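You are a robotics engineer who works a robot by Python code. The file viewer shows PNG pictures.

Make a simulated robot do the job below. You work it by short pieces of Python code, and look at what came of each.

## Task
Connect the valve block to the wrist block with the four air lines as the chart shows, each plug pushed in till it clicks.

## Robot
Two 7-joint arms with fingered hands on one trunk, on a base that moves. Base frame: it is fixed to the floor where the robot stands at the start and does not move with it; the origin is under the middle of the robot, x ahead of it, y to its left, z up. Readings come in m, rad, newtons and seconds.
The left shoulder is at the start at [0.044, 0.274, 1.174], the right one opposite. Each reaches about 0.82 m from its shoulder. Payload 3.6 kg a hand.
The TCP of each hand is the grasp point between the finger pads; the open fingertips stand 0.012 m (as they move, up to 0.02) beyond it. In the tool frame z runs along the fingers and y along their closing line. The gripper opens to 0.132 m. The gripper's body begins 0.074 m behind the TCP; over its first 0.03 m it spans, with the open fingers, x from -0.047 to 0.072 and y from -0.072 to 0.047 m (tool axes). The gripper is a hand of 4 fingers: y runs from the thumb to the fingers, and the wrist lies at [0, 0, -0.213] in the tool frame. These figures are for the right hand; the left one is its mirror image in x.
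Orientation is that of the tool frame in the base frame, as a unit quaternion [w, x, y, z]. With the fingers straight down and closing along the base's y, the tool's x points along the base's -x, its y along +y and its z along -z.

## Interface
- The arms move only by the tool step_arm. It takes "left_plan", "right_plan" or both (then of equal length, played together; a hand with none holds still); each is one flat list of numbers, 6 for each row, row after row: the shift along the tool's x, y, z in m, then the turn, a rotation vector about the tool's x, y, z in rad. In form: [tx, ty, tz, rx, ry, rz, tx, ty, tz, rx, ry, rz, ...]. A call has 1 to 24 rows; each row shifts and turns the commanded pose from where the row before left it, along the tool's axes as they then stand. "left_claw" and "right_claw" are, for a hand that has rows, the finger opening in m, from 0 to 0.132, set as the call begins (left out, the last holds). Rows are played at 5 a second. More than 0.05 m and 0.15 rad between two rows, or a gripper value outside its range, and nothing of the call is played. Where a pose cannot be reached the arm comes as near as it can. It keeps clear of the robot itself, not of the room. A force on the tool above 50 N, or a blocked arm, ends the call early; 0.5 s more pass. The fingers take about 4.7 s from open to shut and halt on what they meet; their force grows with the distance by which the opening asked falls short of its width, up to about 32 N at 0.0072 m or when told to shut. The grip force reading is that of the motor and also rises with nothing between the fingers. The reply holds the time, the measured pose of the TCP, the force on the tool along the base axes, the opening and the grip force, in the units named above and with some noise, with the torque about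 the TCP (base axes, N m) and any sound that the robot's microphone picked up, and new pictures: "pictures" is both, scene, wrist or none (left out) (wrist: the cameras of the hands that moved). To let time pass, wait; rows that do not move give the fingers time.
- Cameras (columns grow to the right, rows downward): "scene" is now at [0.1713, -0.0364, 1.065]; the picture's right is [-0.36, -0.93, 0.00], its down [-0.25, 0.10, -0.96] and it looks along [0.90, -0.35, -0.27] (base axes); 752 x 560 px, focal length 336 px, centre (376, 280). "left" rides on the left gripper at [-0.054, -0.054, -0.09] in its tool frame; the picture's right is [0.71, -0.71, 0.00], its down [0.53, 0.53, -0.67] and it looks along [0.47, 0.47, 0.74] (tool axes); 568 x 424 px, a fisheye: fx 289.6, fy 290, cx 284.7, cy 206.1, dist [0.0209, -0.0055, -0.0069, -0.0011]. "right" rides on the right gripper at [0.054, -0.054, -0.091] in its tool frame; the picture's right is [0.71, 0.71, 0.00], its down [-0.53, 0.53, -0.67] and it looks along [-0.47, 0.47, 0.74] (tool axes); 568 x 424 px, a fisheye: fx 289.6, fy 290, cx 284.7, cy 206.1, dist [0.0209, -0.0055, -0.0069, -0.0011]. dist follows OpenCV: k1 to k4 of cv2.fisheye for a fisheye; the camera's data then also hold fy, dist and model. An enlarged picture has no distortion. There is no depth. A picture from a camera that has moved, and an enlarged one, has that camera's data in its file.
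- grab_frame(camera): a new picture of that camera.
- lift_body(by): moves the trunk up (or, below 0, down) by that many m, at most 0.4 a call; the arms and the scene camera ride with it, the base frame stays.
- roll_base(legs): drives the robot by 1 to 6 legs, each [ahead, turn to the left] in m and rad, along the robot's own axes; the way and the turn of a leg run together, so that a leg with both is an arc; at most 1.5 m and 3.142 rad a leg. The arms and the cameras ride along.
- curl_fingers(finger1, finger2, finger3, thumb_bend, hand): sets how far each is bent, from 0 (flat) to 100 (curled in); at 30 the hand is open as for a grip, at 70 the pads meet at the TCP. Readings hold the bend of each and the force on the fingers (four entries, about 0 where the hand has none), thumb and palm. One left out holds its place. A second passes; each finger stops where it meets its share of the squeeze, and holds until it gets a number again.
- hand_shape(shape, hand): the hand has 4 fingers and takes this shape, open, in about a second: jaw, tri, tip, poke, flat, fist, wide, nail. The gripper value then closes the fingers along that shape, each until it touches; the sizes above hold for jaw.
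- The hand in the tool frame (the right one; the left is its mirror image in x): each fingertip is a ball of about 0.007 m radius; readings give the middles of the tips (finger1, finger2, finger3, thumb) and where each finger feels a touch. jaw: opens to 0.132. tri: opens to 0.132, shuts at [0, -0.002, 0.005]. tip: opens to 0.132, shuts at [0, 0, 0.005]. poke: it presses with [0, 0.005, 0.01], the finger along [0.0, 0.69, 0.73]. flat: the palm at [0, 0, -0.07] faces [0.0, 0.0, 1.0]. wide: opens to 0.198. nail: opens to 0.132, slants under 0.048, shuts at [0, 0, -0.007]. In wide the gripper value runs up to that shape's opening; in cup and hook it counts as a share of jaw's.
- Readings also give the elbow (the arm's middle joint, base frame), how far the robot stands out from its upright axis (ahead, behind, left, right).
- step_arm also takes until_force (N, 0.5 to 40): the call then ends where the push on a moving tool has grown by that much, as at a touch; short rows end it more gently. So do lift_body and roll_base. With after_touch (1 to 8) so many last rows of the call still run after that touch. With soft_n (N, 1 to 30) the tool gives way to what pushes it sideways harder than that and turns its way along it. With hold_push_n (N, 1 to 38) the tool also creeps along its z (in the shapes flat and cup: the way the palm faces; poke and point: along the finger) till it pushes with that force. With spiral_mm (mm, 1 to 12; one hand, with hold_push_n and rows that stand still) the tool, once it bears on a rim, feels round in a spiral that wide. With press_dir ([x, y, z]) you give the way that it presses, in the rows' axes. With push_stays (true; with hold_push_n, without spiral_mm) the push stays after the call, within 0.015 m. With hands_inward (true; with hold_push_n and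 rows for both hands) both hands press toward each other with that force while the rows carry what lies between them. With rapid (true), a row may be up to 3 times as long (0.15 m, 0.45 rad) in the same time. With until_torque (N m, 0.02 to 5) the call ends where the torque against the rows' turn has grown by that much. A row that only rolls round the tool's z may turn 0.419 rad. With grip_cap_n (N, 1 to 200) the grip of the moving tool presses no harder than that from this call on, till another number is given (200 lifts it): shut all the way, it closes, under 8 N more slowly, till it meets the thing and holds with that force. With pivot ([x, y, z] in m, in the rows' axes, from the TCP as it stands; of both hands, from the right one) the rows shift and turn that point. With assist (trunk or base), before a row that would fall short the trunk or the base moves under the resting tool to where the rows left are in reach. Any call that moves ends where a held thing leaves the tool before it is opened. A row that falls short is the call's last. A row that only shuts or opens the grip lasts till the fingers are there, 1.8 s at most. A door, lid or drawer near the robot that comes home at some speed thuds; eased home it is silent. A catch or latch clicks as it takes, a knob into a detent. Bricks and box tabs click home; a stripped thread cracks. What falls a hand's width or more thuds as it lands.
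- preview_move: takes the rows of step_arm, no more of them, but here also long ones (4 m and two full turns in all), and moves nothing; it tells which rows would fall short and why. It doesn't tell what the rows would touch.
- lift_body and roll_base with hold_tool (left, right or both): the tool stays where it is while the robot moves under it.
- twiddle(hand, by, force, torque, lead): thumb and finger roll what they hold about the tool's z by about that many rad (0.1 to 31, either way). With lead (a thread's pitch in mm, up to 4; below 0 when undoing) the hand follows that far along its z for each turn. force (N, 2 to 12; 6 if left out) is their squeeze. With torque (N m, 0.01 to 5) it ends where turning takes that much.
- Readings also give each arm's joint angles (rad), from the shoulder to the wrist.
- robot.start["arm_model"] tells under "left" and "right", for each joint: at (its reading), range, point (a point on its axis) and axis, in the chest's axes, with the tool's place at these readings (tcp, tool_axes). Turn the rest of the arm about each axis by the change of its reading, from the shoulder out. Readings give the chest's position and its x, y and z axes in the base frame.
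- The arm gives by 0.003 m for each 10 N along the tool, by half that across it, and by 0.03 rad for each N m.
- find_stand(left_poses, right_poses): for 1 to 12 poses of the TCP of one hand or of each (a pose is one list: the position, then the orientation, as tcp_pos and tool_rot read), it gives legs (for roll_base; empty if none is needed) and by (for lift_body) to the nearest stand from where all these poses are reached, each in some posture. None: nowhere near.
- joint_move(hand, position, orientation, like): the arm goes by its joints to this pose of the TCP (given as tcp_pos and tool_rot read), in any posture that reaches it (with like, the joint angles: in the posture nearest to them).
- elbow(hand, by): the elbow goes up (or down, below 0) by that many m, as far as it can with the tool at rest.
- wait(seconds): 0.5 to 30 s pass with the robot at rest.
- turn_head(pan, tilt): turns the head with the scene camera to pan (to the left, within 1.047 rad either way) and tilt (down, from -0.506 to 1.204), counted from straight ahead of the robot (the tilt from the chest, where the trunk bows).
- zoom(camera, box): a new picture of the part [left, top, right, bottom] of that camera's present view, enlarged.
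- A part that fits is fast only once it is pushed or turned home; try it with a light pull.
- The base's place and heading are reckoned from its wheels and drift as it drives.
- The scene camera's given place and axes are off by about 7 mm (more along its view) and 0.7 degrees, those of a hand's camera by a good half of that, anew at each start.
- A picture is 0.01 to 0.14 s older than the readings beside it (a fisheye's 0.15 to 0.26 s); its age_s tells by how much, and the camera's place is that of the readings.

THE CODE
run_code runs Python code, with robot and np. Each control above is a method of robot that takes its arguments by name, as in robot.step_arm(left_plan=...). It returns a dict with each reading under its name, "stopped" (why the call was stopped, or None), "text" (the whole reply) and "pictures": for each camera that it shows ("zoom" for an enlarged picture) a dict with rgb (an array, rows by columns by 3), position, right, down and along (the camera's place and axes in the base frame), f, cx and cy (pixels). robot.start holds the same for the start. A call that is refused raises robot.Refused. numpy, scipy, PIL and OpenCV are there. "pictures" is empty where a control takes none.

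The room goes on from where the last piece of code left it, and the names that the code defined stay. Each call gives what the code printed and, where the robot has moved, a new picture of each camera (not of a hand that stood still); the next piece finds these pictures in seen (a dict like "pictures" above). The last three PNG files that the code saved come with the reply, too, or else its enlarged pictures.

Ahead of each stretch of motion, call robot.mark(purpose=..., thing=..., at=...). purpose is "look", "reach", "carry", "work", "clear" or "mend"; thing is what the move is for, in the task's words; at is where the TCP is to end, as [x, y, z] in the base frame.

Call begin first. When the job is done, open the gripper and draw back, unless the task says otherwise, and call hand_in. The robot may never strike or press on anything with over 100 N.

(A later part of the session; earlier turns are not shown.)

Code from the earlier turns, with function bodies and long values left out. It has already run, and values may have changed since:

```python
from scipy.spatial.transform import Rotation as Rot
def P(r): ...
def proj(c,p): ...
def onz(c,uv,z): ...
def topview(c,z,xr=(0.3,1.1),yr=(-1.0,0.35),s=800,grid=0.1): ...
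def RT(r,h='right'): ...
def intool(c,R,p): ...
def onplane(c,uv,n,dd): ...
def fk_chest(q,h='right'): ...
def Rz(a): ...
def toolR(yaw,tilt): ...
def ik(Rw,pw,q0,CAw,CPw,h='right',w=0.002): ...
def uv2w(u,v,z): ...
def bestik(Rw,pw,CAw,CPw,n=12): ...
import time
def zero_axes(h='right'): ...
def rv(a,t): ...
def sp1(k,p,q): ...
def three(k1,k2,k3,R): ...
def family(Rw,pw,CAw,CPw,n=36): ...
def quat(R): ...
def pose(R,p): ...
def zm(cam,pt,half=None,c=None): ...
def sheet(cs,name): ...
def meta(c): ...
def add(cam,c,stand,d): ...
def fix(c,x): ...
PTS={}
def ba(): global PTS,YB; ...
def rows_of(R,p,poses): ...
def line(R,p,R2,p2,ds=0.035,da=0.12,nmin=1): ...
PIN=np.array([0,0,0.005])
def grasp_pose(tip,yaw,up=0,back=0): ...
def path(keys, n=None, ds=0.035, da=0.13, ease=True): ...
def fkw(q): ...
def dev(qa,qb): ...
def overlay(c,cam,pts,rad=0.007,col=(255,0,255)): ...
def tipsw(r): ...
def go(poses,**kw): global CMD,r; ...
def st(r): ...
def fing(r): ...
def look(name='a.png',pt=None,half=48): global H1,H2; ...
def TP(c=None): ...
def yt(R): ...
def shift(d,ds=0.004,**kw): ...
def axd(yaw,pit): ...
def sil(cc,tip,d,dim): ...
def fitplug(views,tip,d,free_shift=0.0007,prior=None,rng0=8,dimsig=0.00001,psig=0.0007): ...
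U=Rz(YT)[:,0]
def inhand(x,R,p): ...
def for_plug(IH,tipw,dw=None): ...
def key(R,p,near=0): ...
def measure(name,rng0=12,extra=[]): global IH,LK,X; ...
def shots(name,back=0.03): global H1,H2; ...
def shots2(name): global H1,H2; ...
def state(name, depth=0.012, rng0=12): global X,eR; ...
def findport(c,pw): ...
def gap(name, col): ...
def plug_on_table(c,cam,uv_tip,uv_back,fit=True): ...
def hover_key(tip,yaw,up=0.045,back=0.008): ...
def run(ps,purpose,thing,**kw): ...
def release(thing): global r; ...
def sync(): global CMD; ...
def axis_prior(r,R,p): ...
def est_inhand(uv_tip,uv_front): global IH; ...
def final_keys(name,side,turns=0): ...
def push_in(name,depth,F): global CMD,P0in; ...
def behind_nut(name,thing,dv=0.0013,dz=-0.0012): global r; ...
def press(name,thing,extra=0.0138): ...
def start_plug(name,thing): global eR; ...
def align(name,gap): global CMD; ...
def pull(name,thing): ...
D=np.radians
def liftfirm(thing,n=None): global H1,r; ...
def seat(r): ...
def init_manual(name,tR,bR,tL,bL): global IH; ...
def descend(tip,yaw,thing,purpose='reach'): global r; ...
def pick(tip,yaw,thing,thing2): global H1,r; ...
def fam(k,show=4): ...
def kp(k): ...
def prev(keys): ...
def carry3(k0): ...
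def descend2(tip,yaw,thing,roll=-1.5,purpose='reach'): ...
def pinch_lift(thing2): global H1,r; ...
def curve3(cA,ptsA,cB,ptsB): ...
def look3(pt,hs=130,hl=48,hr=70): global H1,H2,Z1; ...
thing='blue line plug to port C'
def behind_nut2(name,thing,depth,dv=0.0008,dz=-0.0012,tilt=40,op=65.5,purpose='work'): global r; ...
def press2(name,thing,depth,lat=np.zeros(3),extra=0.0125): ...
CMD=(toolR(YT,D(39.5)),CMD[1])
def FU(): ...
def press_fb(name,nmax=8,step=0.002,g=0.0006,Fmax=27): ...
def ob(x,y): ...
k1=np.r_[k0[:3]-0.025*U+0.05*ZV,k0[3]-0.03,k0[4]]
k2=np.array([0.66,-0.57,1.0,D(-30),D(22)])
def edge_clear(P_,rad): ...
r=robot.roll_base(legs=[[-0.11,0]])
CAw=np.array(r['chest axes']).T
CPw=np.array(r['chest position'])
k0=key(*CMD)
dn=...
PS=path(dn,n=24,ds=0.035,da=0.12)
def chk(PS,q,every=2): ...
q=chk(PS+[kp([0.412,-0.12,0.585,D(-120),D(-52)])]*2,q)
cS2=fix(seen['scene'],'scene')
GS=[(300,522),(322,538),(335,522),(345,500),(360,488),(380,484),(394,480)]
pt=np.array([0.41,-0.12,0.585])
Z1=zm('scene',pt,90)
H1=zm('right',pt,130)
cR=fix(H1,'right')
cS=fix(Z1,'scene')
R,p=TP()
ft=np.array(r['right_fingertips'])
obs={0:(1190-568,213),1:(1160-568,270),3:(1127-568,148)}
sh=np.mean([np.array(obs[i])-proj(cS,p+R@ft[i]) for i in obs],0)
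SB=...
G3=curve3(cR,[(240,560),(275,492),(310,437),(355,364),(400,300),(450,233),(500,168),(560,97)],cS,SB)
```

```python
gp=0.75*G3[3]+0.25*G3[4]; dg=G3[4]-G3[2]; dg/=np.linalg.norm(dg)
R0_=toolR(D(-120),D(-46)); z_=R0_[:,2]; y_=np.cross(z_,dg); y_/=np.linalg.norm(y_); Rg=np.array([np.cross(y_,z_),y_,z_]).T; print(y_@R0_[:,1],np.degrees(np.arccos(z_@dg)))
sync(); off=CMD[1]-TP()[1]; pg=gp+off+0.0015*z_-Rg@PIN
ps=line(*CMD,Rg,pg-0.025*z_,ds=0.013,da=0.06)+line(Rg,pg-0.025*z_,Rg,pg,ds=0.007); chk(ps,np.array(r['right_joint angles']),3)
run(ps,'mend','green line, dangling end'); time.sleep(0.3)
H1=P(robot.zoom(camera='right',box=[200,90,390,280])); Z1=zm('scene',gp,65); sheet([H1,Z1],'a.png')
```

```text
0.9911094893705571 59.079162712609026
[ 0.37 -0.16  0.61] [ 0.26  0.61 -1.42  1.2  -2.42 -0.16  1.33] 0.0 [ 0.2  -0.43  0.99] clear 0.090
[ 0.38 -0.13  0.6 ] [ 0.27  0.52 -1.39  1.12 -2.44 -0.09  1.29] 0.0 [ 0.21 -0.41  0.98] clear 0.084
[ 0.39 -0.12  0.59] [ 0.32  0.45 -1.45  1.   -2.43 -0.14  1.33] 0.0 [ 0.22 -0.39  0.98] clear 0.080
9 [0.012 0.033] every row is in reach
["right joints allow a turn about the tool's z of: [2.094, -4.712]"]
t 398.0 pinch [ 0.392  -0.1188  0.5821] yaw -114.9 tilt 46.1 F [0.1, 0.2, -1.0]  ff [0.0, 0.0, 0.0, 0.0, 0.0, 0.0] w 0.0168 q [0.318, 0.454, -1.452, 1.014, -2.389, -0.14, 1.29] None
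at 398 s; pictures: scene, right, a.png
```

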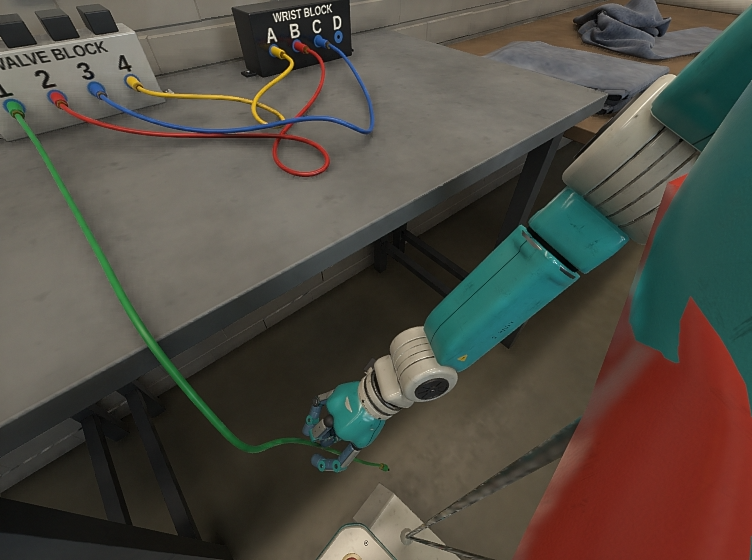

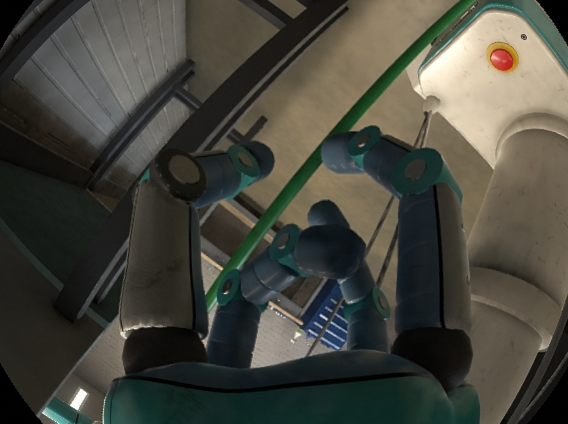

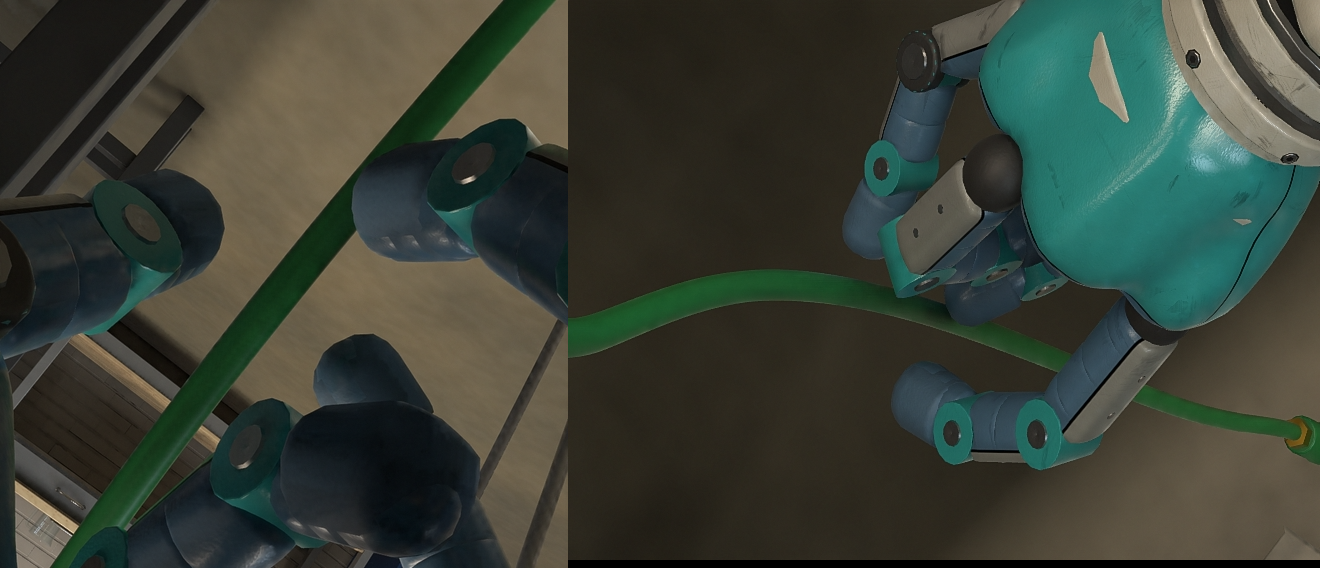

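```python
cR=fix(H1,'right'); cS=fix(Z1,'scene'); R,p=TP(); ft=np.array(r['right_fingertips'])
obs={0:(973-568,297),1:(922-568,392),3:(871-568,229)}; sh=np.mean([np.array(obs[i])-proj(cS,p+R@ft[i]) for i in obs],0); print(sh)
SB=[(a-568-sh[0],b-sh[1]) for a,b in [(720,288),(780,285),(840,291),(895,301),(950,319),(1000,339),(1060,362),(1150,398)]]
G4=curve3(cR,[(150,455),(215,372),(272,300),(335,222)],cS,SB); L_=np.array([R.T@(g_-p) for g_ in G4]); print(L_*1000)
yz=np.array([np.interp(0,L_[:,0],L_[:,i]) for i in(1,2)]); print(yz*1000)
if abs(yz[1]-0.0045)>0.002: shift(R@np.array([0,yz[0]-0.001,yz[1]-0.0045]))
r=robot.curl_fingers(hand='right',finger1=56,finger2=76,thumb_bend=73); fing(r); st(r); time.sleep(0.3)
H1=P(robot.zoom(camera='right',box=[200,90,390,280])); Z1=zm('scene',gp,65); sheet([H1,Z1],'a.png')
```

```text
[ 5.6745 -1.4175]
(150, 455) [278. 294.] [ 0.3942 -0.1116  0.6122] 0.0001
(215, 372) [304. 299.] [ 0.3938 -0.1165  0.5964] 0.0001
(272, 300) [324. 303.] [ 0.3936 -0.1203  0.5829] 0.0001
(335, 222) [346. 309.] [ 0.393  -0.1243  0.5682] 0.0001
[[-26.6906  -1.5685  -9.4286]
 [-12.0824  -1.7587  -1.689 ]
 [  0.1663  -1.832    5.2253]
 [ 13.4752  -1.5443  12.687 ]]
[-1.831   5.1315]
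bend [56.0, 69.0, 100.0, 70.0] ff [0.0, 0.0, 0.0, 0.0, 0.0, 0.0] tips [[0.0294, -0.0009, 0.0054], [-0.0003, 0.0093, 0.0044], [0.0171, 0.0001, -0.0396], [0.0004, -0.0069, 0.0051]] touch None
t 398.8 pinch [ 0.3916 -0.119   0.5822] yaw -114.9 tilt 46.1 F [-0.3, 0.1, 0.0] [0.03, 0.06, -0.09] ff [0.0, 0.0, 0.0, 0.0, 0.0, 0.0] w 0.0155 q [0.316, 0.454, -1.45, 1.016, -2.389, -0.138, 1.288] None
at 399 s; pictures: scene, a.png
```

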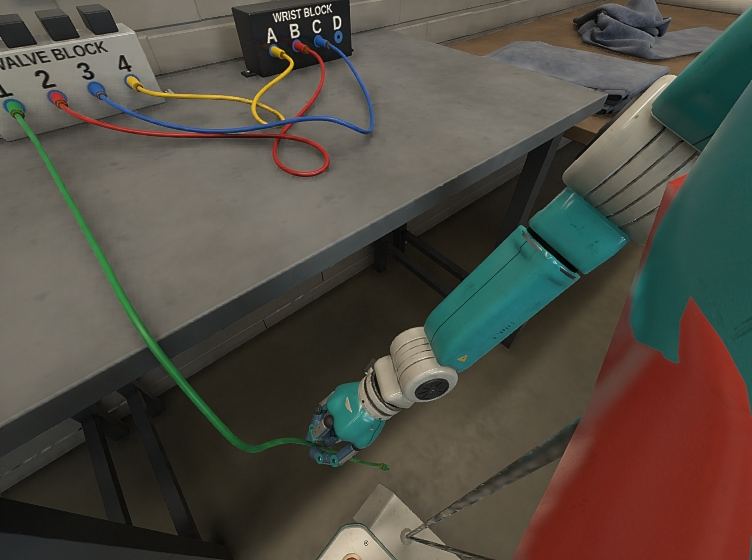

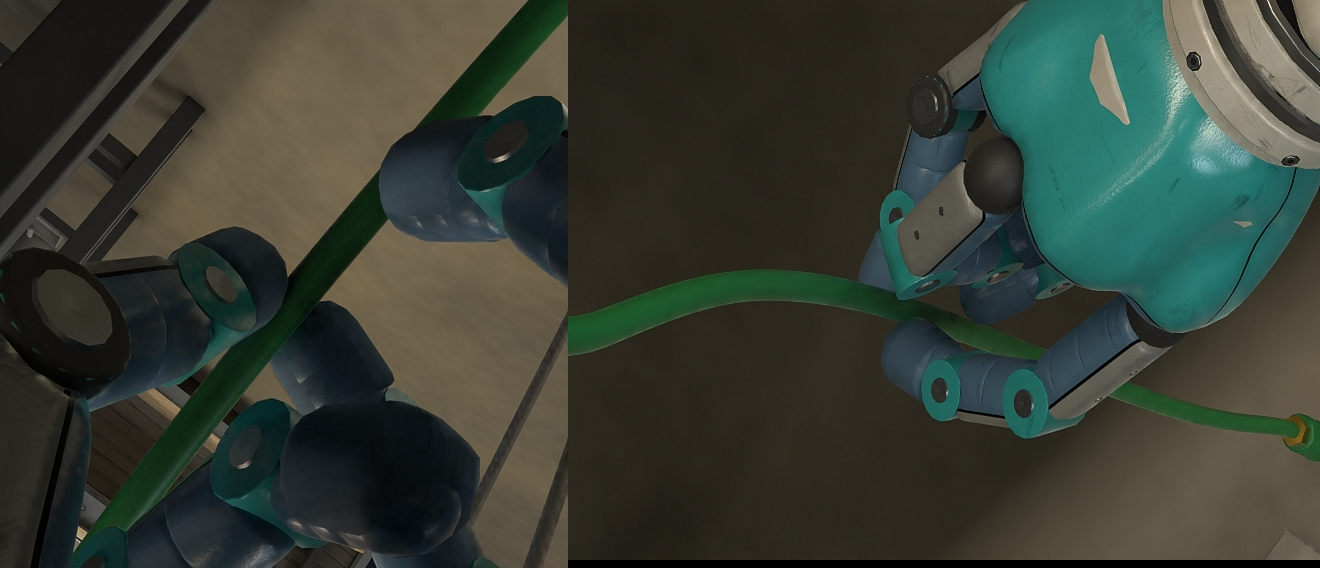

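```python
sync(); Rs,ps_=CMD; k0=np.r_[ps_+Rs@PIN,D(-120),D(-46)]; dR=Rot.from_matrix(toolR(k0[3],k0[4]).T@Rs).as_rotvec(); print(dR)
upg=[k0,[0.31,-0.225,0.68,D(-113),D(-38)],[0.262,-0.335,0.79,D(-102),D(-22)],[0.258,-0.43,0.905,D(-88),D(-9)],[0.36,-0.48,1.02,D(-72),D(4)],[0.48,-0.50,1.16,D(-60),D(20)],[0.57,-0.54,1.315,D(-50),D(36)]]
PS=path(upg,n=40,ds=0.03,da=0.12); PS=[(R_@Rot.from_rotvec(dR*max(0,1-(i+1)/8)).as_matrix(),p_) for i,(R_,p_) in enumerate(PS)]
q=chk(PS,np.array(r['right_joint angles']),3); print(max(np.linalg.norm(p_-(PTS['1']-0.036*U)) for _,p_ in PS)); print(robot.preview_move(right_plan=rows_of(*CMD,PS[1::2]))['text'])
```

```text
[ 0.0021 -0.002  -0.1324]
[ 0.36 -0.16  0.62] [ 0.22  0.63 -1.34  1.3  -2.41 -0.    1.24] 0.0 [ 0.19 -0.44  0.99] clear 0.088
[ 0.32 -0.21  0.66] [ 0.11  0.87 -1.25  1.64 -2.45  0.17  1.25] 0.0 [ 0.16 -0.5   1.03] clear 0.086
[ 0.29 -0.26  0.71] [ 0.07  1.12 -1.22  1.91 -2.44  0.3   1.28] 0.0 [ 0.14 -0.55  1.09] clear 0.077
[ 0.27 -0.31  0.77] [ 0.1   1.37 -1.23  2.14 -2.42  0.43  1.27] 0.0 [ 0.14 -0.58  1.17] clear 0.060
[ 0.26 -0.37  0.83] [ 0.2   1.63 -1.28  2.3  -2.24  0.5   1.1 ] 0.0 [ 0.15 -0.59  1.25] clear 0.051
[ 0.26 -0.42  0.89] [ 0.29  1.89 -1.27  2.4  -1.97  0.55  0.78] 0.0 [ 0.14 -0.59  1.33] clear 0.080
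[ 0.28 -0.45  0.95] [ 0.38  2.08 -1.16  2.45 -1.71  0.69  0.48] 0.0 [ 0.12 -0.57  1.39] clear 0.094
[ 0.34 -0.47  1.  ] [ 0.51  2.07 -0.99  2.36 -1.54  0.94  0.3 ] 0.0 [ 0.12 -0.57  1.39] clear 0.102
[ 0.39 -0.49  1.06] [ 0.64  2.   -0.83  2.27 -1.51  1.22  0.22] 0.0 [ 0.14 -0.57  1.37] clear 0.150
[ 0.45 -0.49  1.12] [ 0.78  1.85 -0.71  2.15 -1.56  1.5   0.14] 0.0 [ 0.17 -0.58  1.35] clear 0.210
[ 0.49 -0.5   1.18] [ 0.97  1.71 -0.66  2.01 -1.66  1.73  0.01] 0.0 [ 0.2  -0.58  1.33] clear 0.273
[ 0.53 -0.52  1.25] [ 1.15  1.6  -0.66  1.85 -1.8   1.87 -0.18] 0.0 [ 0.24 -0.57  1.33] clear 0.339
[ 0.56 -0.54  1.31] [ 1.31  1.52 -0.68  1.69 -1.94  1.91 -0.38] 0.0 [ 0.26 -0.55  1.34] clear 0.400
0.7022569539249293
every row is in reach
right fingertips at the last pose, as now bent (base frame): [[0.587, -0.558, 1.331], [0.565, -0.545, 1.314], [0.564, -0.53, 1.359], [0.577, -0.535, 1.314]]
at 399 s; pictures: scene
```

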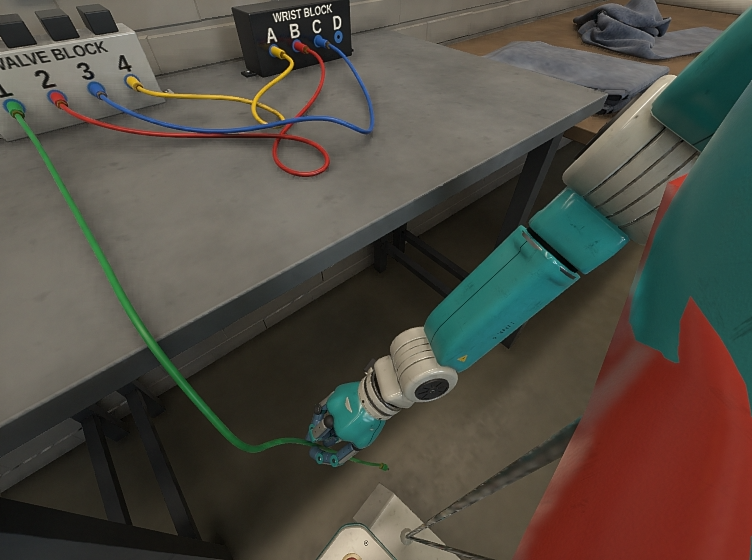

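```python
run(PS[:22],'mend','green line, dangling end'); fing(r)
```

```text
22 [0.027 0.069] every row is in reach
["right joints allow a turn about the tool's z of: [2.618, -3.316]"]
t 403.7 pinch [ 0.3007 -0.4618  0.9646] yaw -79.2 tilt 2.3 F [0.4, 1.2, -0.2]  ff [0.1, 0.1, 0.1, 0.0, 0.0, 0.0] w 0.0156 q [0.457, 2.089, -1.117, 2.419, -1.618, 0.789, 0.396] None
bend [56.0, 69.0, 100.0, 70.0] ff [0.1, 0.1, 0.1, 0.0, 0.0, 0.0] tips [[0.0294, -0.0009, 0.0054], [-0.0003, 0.0093, 0.0044], [0.0171, 0.0001, -0.0396], [0.0004, -0.0069, 0.0051]] touch None
at 404 s; pictures: scene, right
```

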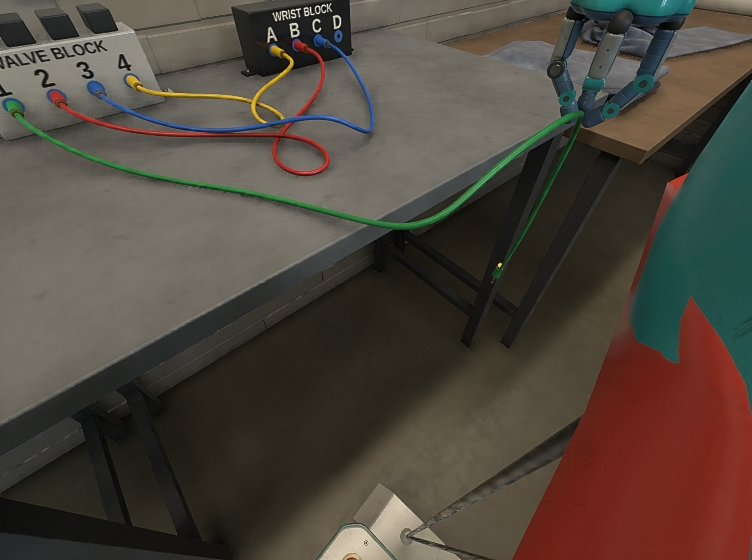

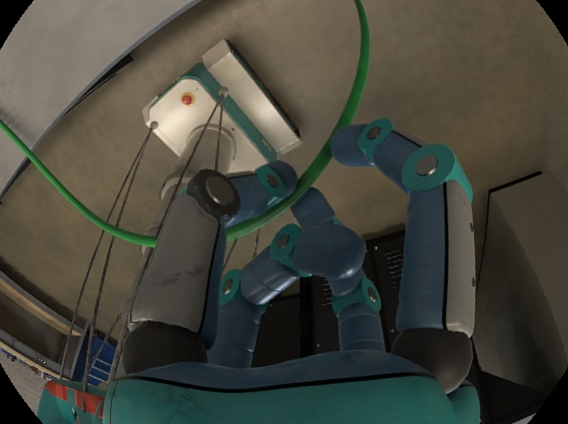

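```python
run(PS[22:],'mend','green line, dangling end'); fing(r); time.sleep(0.6)
look3(np.array([0.60,-0.60,0.93]),hs=130,hl=40,hr=48)
```

```text
18 [0.027 0.054] every row is in reach
["right joints allow a turn about the tool's z of: [3.316, -2.618]"]
t 410.8 pinch [ 0.5723 -0.5401  1.3144] yaw -49.9 tilt 36.0 F [0.2, 0.0, 0.5]  ff [0.0, 0.0, 0.0, 0.1, 0.0, 0.0] w 0.0158 q [1.398, 1.534, -0.787, 1.662, -1.927, 1.876, -0.396] None
bend [56.0, 69.0, 100.0, 70.0] ff [0.0, 0.0, 0.0, 0.1, 0.0, 0.0] tips [[0.0294, -0.0009, 0.0054], [-0.0003, 0.0097, 0.0037], [0.0171, 0.0001, -0.0396], [0.0004, -0.0069, 0.0051]] touch None
at 412 s; pictures: scene, right, a.png
```

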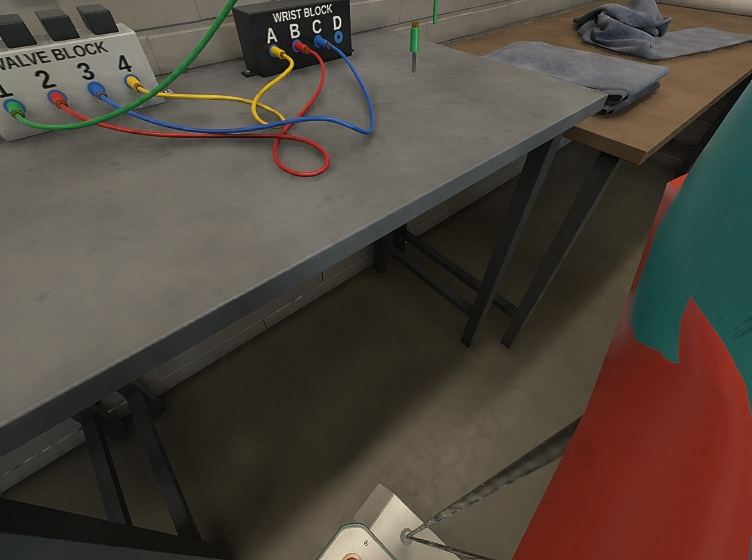

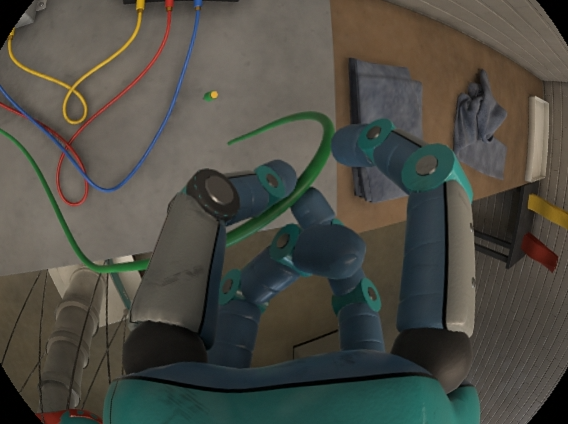

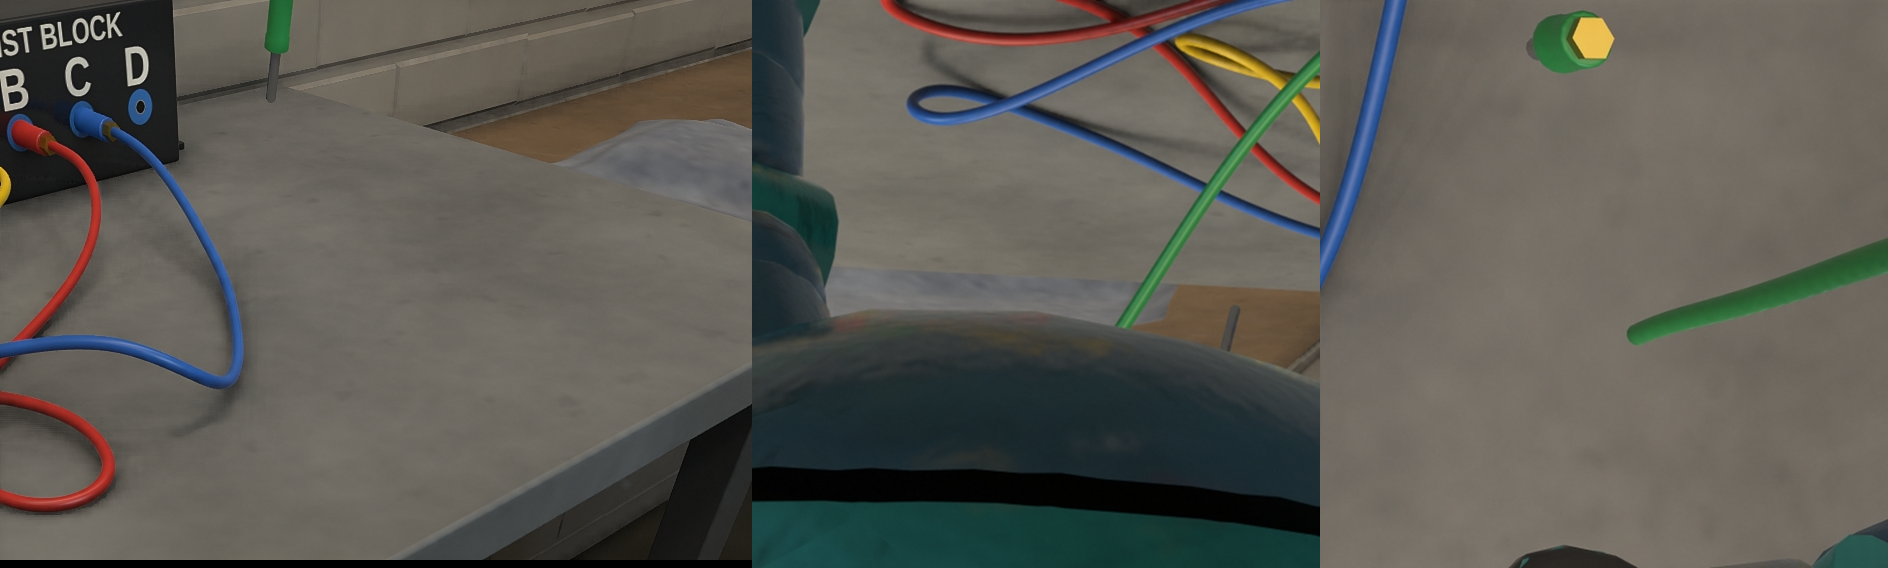

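```python
def green_blob(c,box):
    a=c['rgb'].astype(int)[box[1]:box[3],box[0]:box[2]]; m=(a[...,0]>150)&(a[...,1]>110)&(a[...,2]<110)&(a[...,0]-a[...,2]>80); ys,xs=np.nonzero(m)
    return (xs.mean()+box[0],ys.mean()+box[1]) if len(xs) else None
for i in range(10):
    c=robot.grab_frame(camera='right')['pictures']['right']; b=green_blob(c,(170,50,300,170)); print(None if b is None else onz(fix(c,'right'),b,1.0).round(3)); time.sleep(0.15)
look3(np.array([0.62,-0.62,0.95]),hs=130,hl=40,hr=48)
```

```text
[ 0.586 -0.649  1.   ]
[ 0.632 -0.657  1.   ]
[ 0.657 -0.606  1.   ]
[ 0.642 -0.566  1.   ]
[ 0.603 -0.591  1.   ]
[ 0.591 -0.645  1.   ]
[ 0.613 -0.661  1.   ]
[ 0.64 -0.62  1.  ]
[ 0.645 -0.57   1.   ]
[ 0.621 -0.581  1.   ]
at 418 s; pictures: a.png
```

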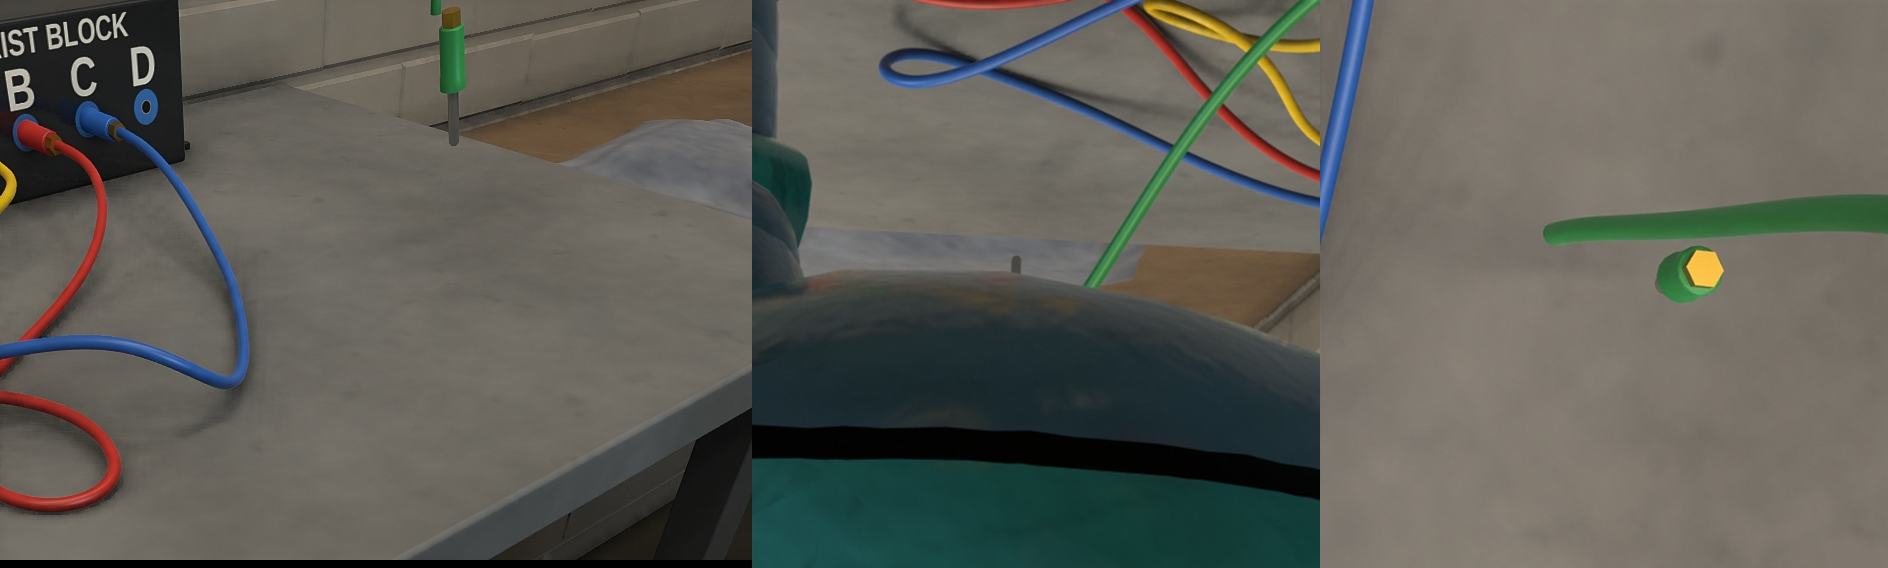

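```python
sync(); k0=key(*CMD); CAw=np.array(r['chest axes']).T; CPw=np.array(r['chest position'])
K1=[0.695,-0.605,1.262,D(-47),D(40)]
tt=np.arange(1,13)/12; tt=tt*tt*(3-2*tt); PA=[kp(np.r_[k0[:2]+(np.array(K1[:2])-k0[:2])*t,k0[2]+(K1[2]-k0[2])*t**3,k0[3:]+(np.array(K1[3:])-k0[3:])*t]) for t in tt]
PB=path([K1,[0.60,-0.565,1.215,D(-42),D(38)],[0.50,-0.52,1.10,D(-45),D(34)]],n=12,ds=0.03)
chk(PA+PB,np.array(r['right_joint angles']),4)
run(PA+PB,'mend','green line, dangling end'); time.sleep(0.4); look3(np.array([0.72,-0.66,0.89]),hs=130,hl=40,hr=60)
```

```text
[ 0.6  -0.55  1.32] [ 1.41  1.47 -0.82  1.53 -2.    1.81 -0.48] 0.0 [ 0.28 -0.55  1.35] clear 0.406
[ 0.66 -0.59  1.3 ] [ 1.42  1.35 -0.87  1.27 -2.11  1.65 -0.63] 0.0 [ 0.31 -0.53  1.34] clear 0.386
[ 0.69 -0.6   1.27] [ 1.39  1.28 -0.9   1.13 -2.15  1.52 -0.68] 0.0 [ 0.33 -0.52  1.32] clear 0.354
[ 0.62 -0.57  1.24] [ 1.19  1.54 -0.85  1.6  -1.99  1.51 -0.5 ] 0.0 [ 0.26 -0.56  1.32] clear 0.324
[ 0.54 -0.54  1.17] [ 1.    1.78 -0.88  2.02 -1.92  1.38 -0.22] 0.0 [ 0.19 -0.58  1.34] clear 0.258
[ 0.5  -0.52  1.1 ] [ 0.88  1.83 -0.95  2.22 -2.01  1.3   0.02] 0.0 [ 0.17 -0.58  1.34] clear 0.193
24 [0.027 0.028] every row is in reach
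["right joints allow a turn about the tool's z of: [2.967, -2.967]"]
t 426.7 pinch [ 0.4979 -0.5189  1.1   ] yaw -44.6 tilt 33.7 F [-0.1, -0.1, -0.1]  ff [0.0, 0.0, 0.1, 0.0, 0.1, 0.0] w 0.0158 q [0.824, 1.84, -0.887, 2.22, -2.0, 1.297, 0.009] None
at 427 s; pictures: scene, right, a.png
```

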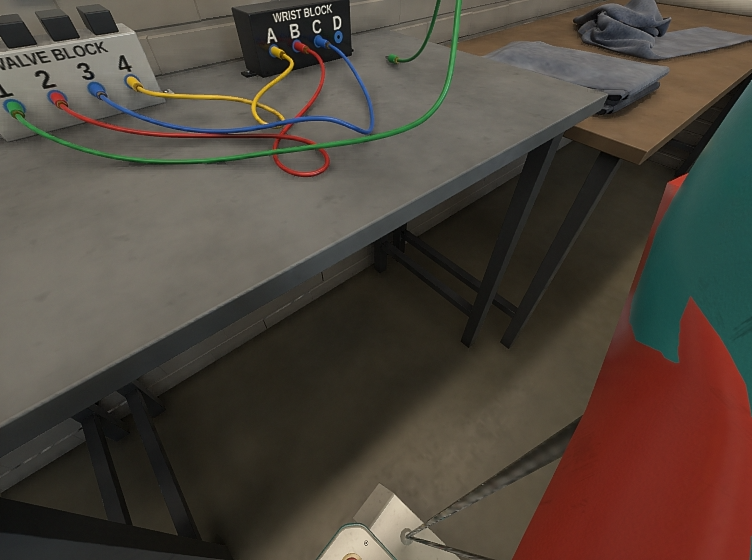

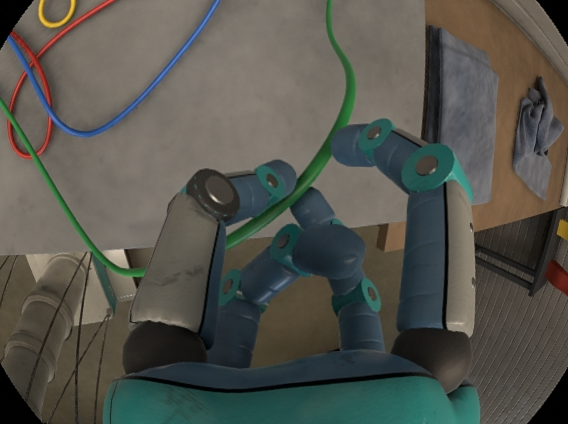

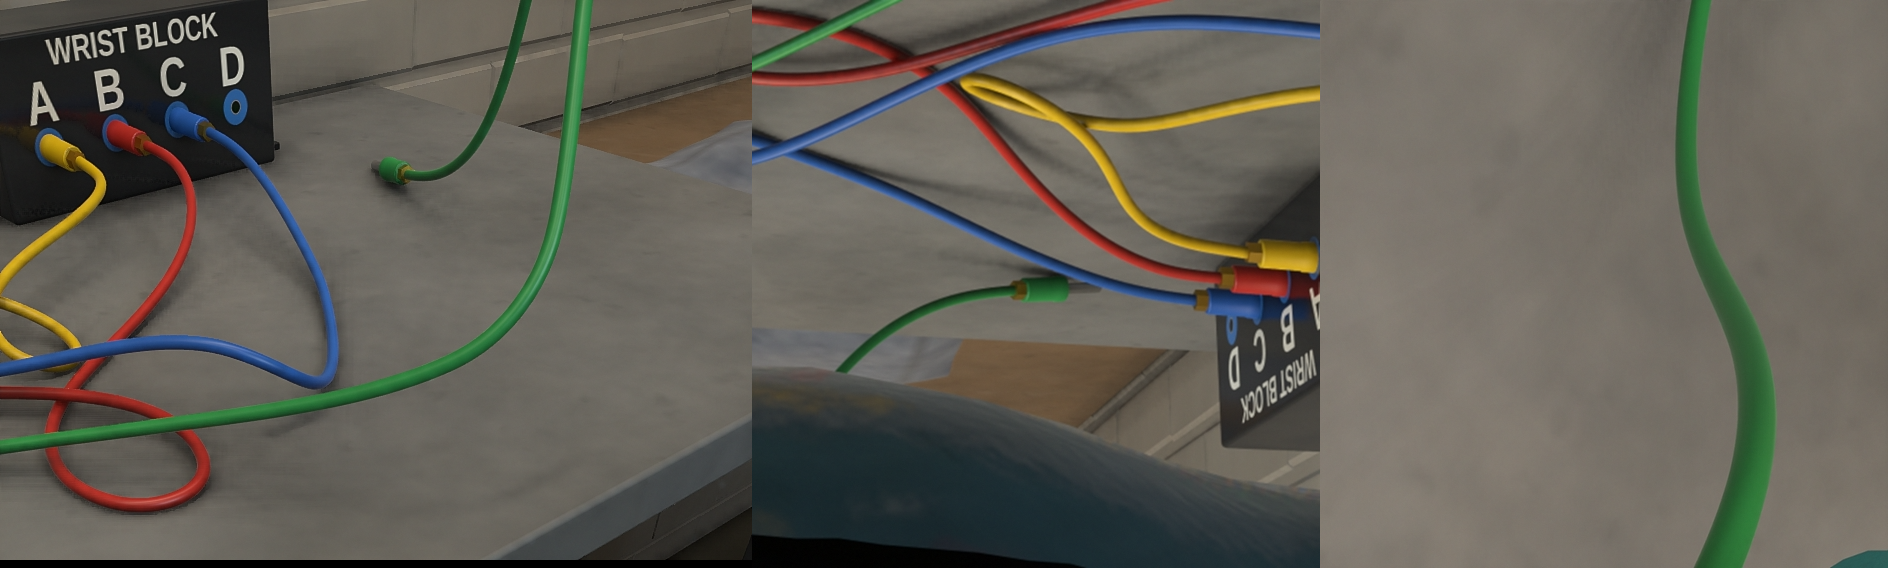

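```python
print(plug_on_table(Z1,'scene',(374,166),(408,174)))
k0=key(*CMD)
PB=path([k0,[0.462,-0.495,0.98,D(-50),D(32)],[0.455,-0.485,0.90,D(-54),D(30)]],ds=0.025); chk(PB,np.array(r['right_joint angles']),3)
run(PB,'mend','green line, dangling end')
r=robot.curl_fingers(hand='right',finger1=58.5,finger2=62,thumb_bend=62); fing(r); time.sleep(0.5)
cs=robot.grab_frame(camera='scene')['pictures']['scene']; tv=topview(fix(cs,'scene'),0.885,xr=(0.25,1.0),yr=(-0.9,0.1),s=750); Z1=zm('scene',np.array([0.72,-0.68,0.89]),65); sheet([Z1,tv],'a.png')
```

```text
tip [ 0.7523 -0.7071  0.8882] yaw 4.0 len 0.0302
(array([ 0.7523, -0.7071,  0.8882]), np.float64(0.06906382673070523))
[ 0.48 -0.51  1.06] [ 0.75  1.8  -0.94  2.28 -2.13  1.29  0.15] 0.0 [ 0.18 -0.58  1.33] clear 0.151
[ 0.46 -0.49  1.  ] [ 0.65  1.69 -1.02  2.3  -2.31  1.31  0.33] 0.0 [ 0.19 -0.59  1.29] clear 0.085
[ 0.45 -0.49  0.93] [ 0.57  1.53 -1.09  2.22 -2.46  1.32  0.44] 0.0 [ 0.21 -0.58  1.24] clear 0.016
11 [0.023 0.023] every row is in reach
["right joints allow a turn about the tool's z of: [3.316, -3.665]"]
t 429.2 pinch [ 0.4529 -0.4828  0.9   ] yaw -54.0 tilt 29.9 F [0.4, -0.6, -0.1]  ff [0.2, 0.1, 0.0, 0.0, 0.1, 0.0] w 0.0158 q [0.565, 1.478, -1.131, 2.182, -2.489, 1.318, 0.476] None
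bend [58.0, 62.0, 100.0, 62.0] ff [0.0, 0.1, 0.1, 0.1, 0.0, 0.1] tips [[0.0263, 0.0008, 0.0047], [0.0002, 0.0193, 0.0063], [0.0171, 0.0001, -0.0396], [0.0004, -0.0204, 0.0048]] touch None
at 430 s; pictures: scene, right, a.png
```

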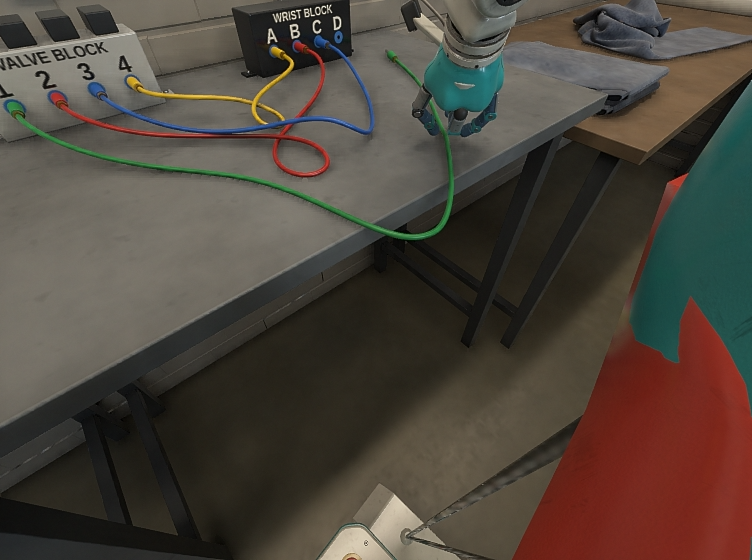

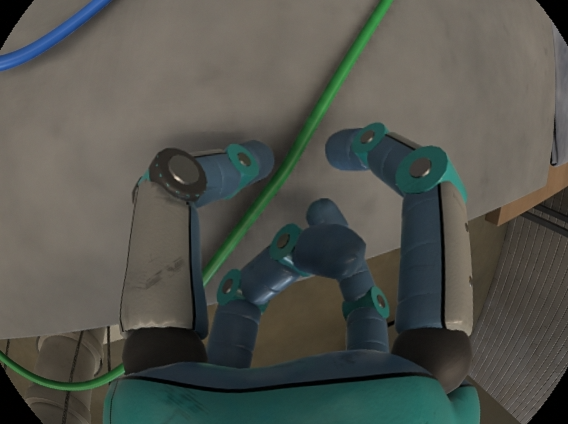

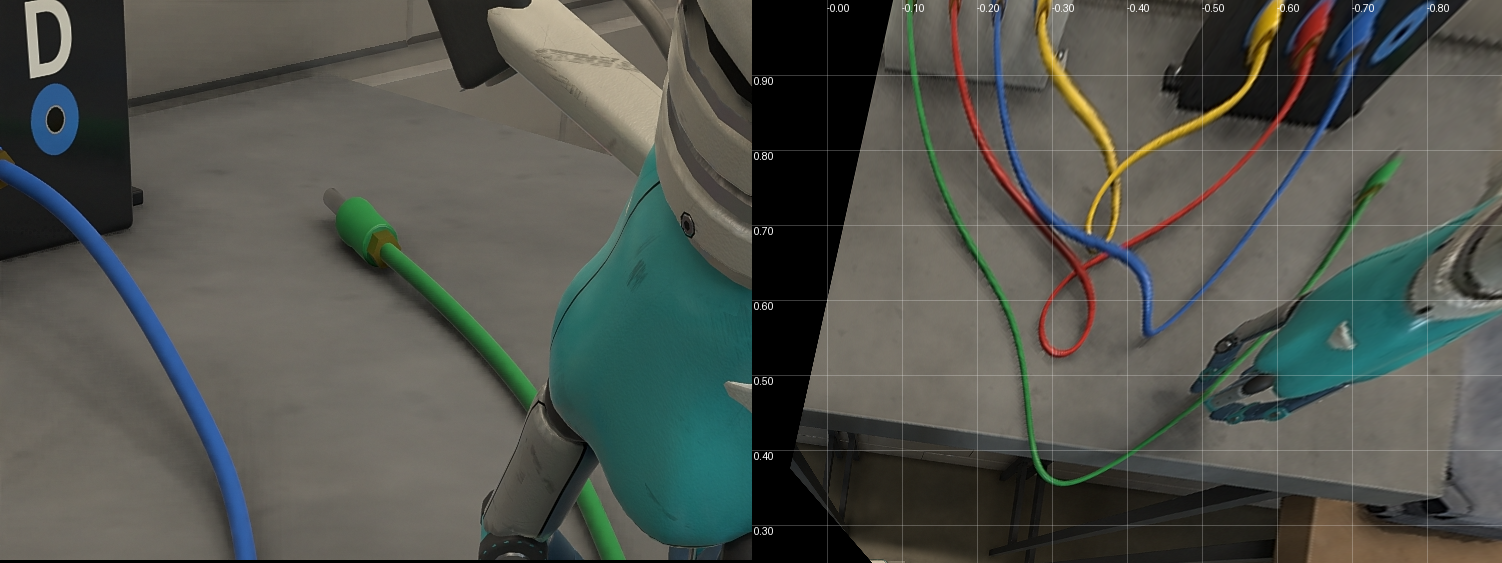

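```python
sync(); k0=key(*CMD)
run(path([k0,np.r_[k0[:3]+[0.01,-0.01,0.04],k0[3],k0[4]],[0.53,-0.58,0.96,D(-45),D(35)]],ds=0.028),'reach','green line, second plug')
robot.mark(purpose='reach',thing='green line, second plug',at=(CMD[1]+[0.125,0,0]).tolist())
r=robot.roll_base(legs=[[0.125,0]]); print(r['robot x, y, heading'],r['stopped']); time.sleep(0.3); sync()
CAw=np.array(r['chest axes']).T; CPw=np.array(r['chest position'])
look3(np.array([0.76,-0.735,0.89]),hs=65,hl=30,hr=60)
```

```text
8 [0.026 0.049] every row is in reach
["right joints allow a turn about the tool's z of: [3.84, -3.142]"]
t 432.2 pinch [ 0.5315 -0.5816  0.9607] yaw -45.1 tilt 35.2 F [0.4, 0.2, 0.3]  ff [0.1, 0.0, 0.1, 0.0, 0.0, 0.1] w 0.0184 q [0.63, 1.614, -1.058, 1.909, -2.34, 1.025, 0.051] None
[0.2173, -0.0, -0.001] None
at 434 s; pictures: scene, right, left, a.png
```

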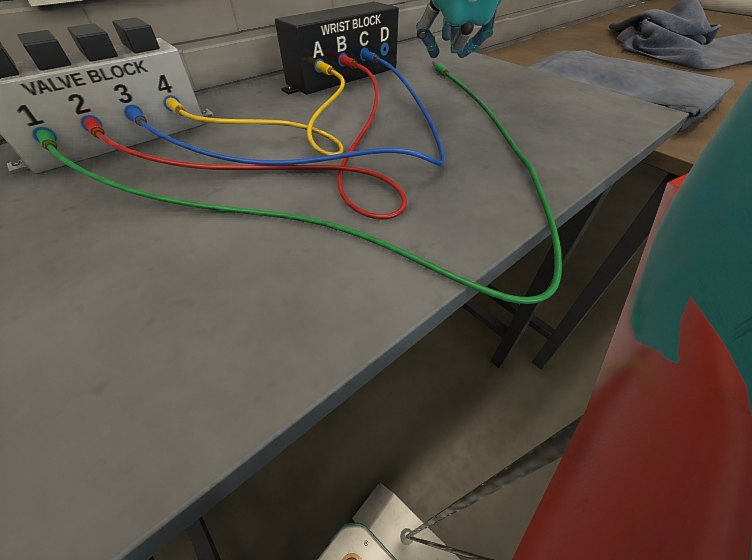

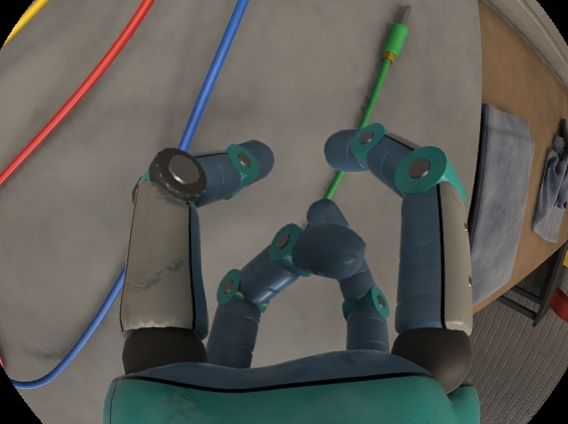

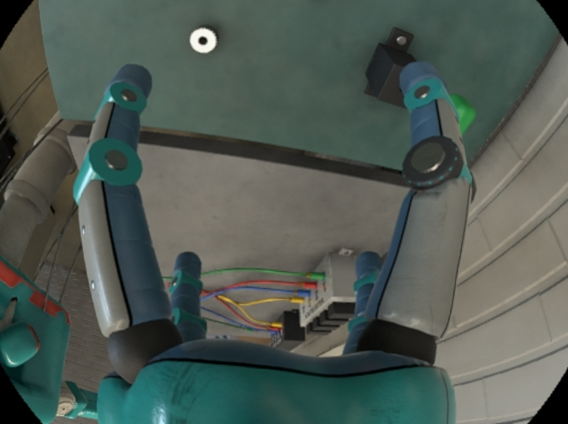

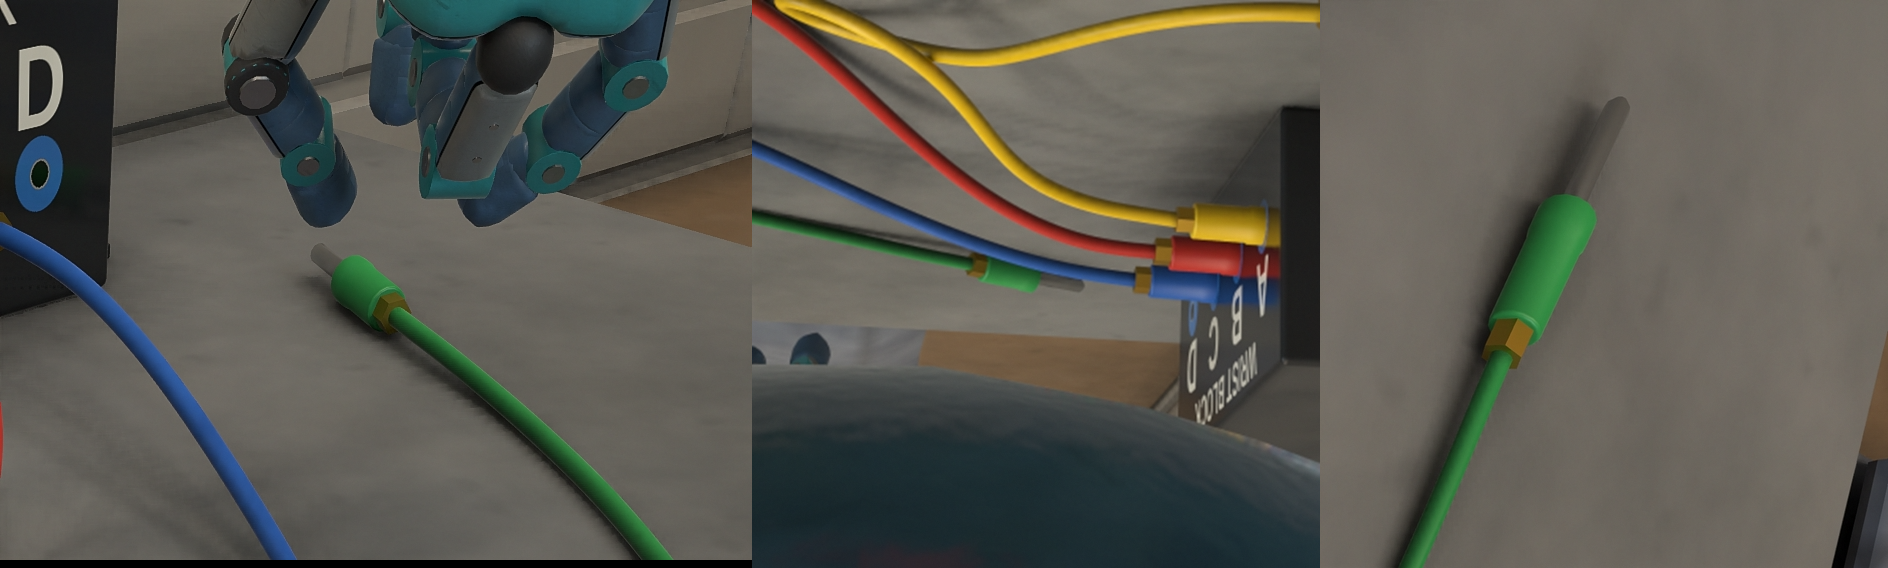

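```python
tipw,yw=plug_on_table(H1,'right',(1620-1320,101),(1503-1320,355))
k0=key(*CMD); TILT=D(39); run(path([k0,hover_key(tipw,yw,up=0.04)],ds=0.025,da=0.08),'reach','green line, second plug'); time.sleep(0.3)
H1=zm('right',tipw-0.033*Rz(yw)[:,0],80); H2=zm('left',PTS['D']-0.03*U,24); sheet([H1,H2],'a.png'); HD=H2
```

```text
tip [ 0.7855 -0.7465  0.8882] yaw -32.1 len 0.0680
9 [0.023 0.034] every row is in reach
["right joints allow a turn about the tool's z of: [4.538, -2.269]"]
t 436.4 pinch [ 0.7358 -0.7155  0.927 ] yaw -32.4 tilt 38.8 F [-0.5, 0.3, -0.5]  ff [0.1, 0.0, 0.0, 0.0, 0.0, 0.0] w 0.0184 q [0.686, 1.4, -1.115, 1.129, -1.934, 0.536, -0.81] None
at 436 s; pictures: scene, right, a.png
```

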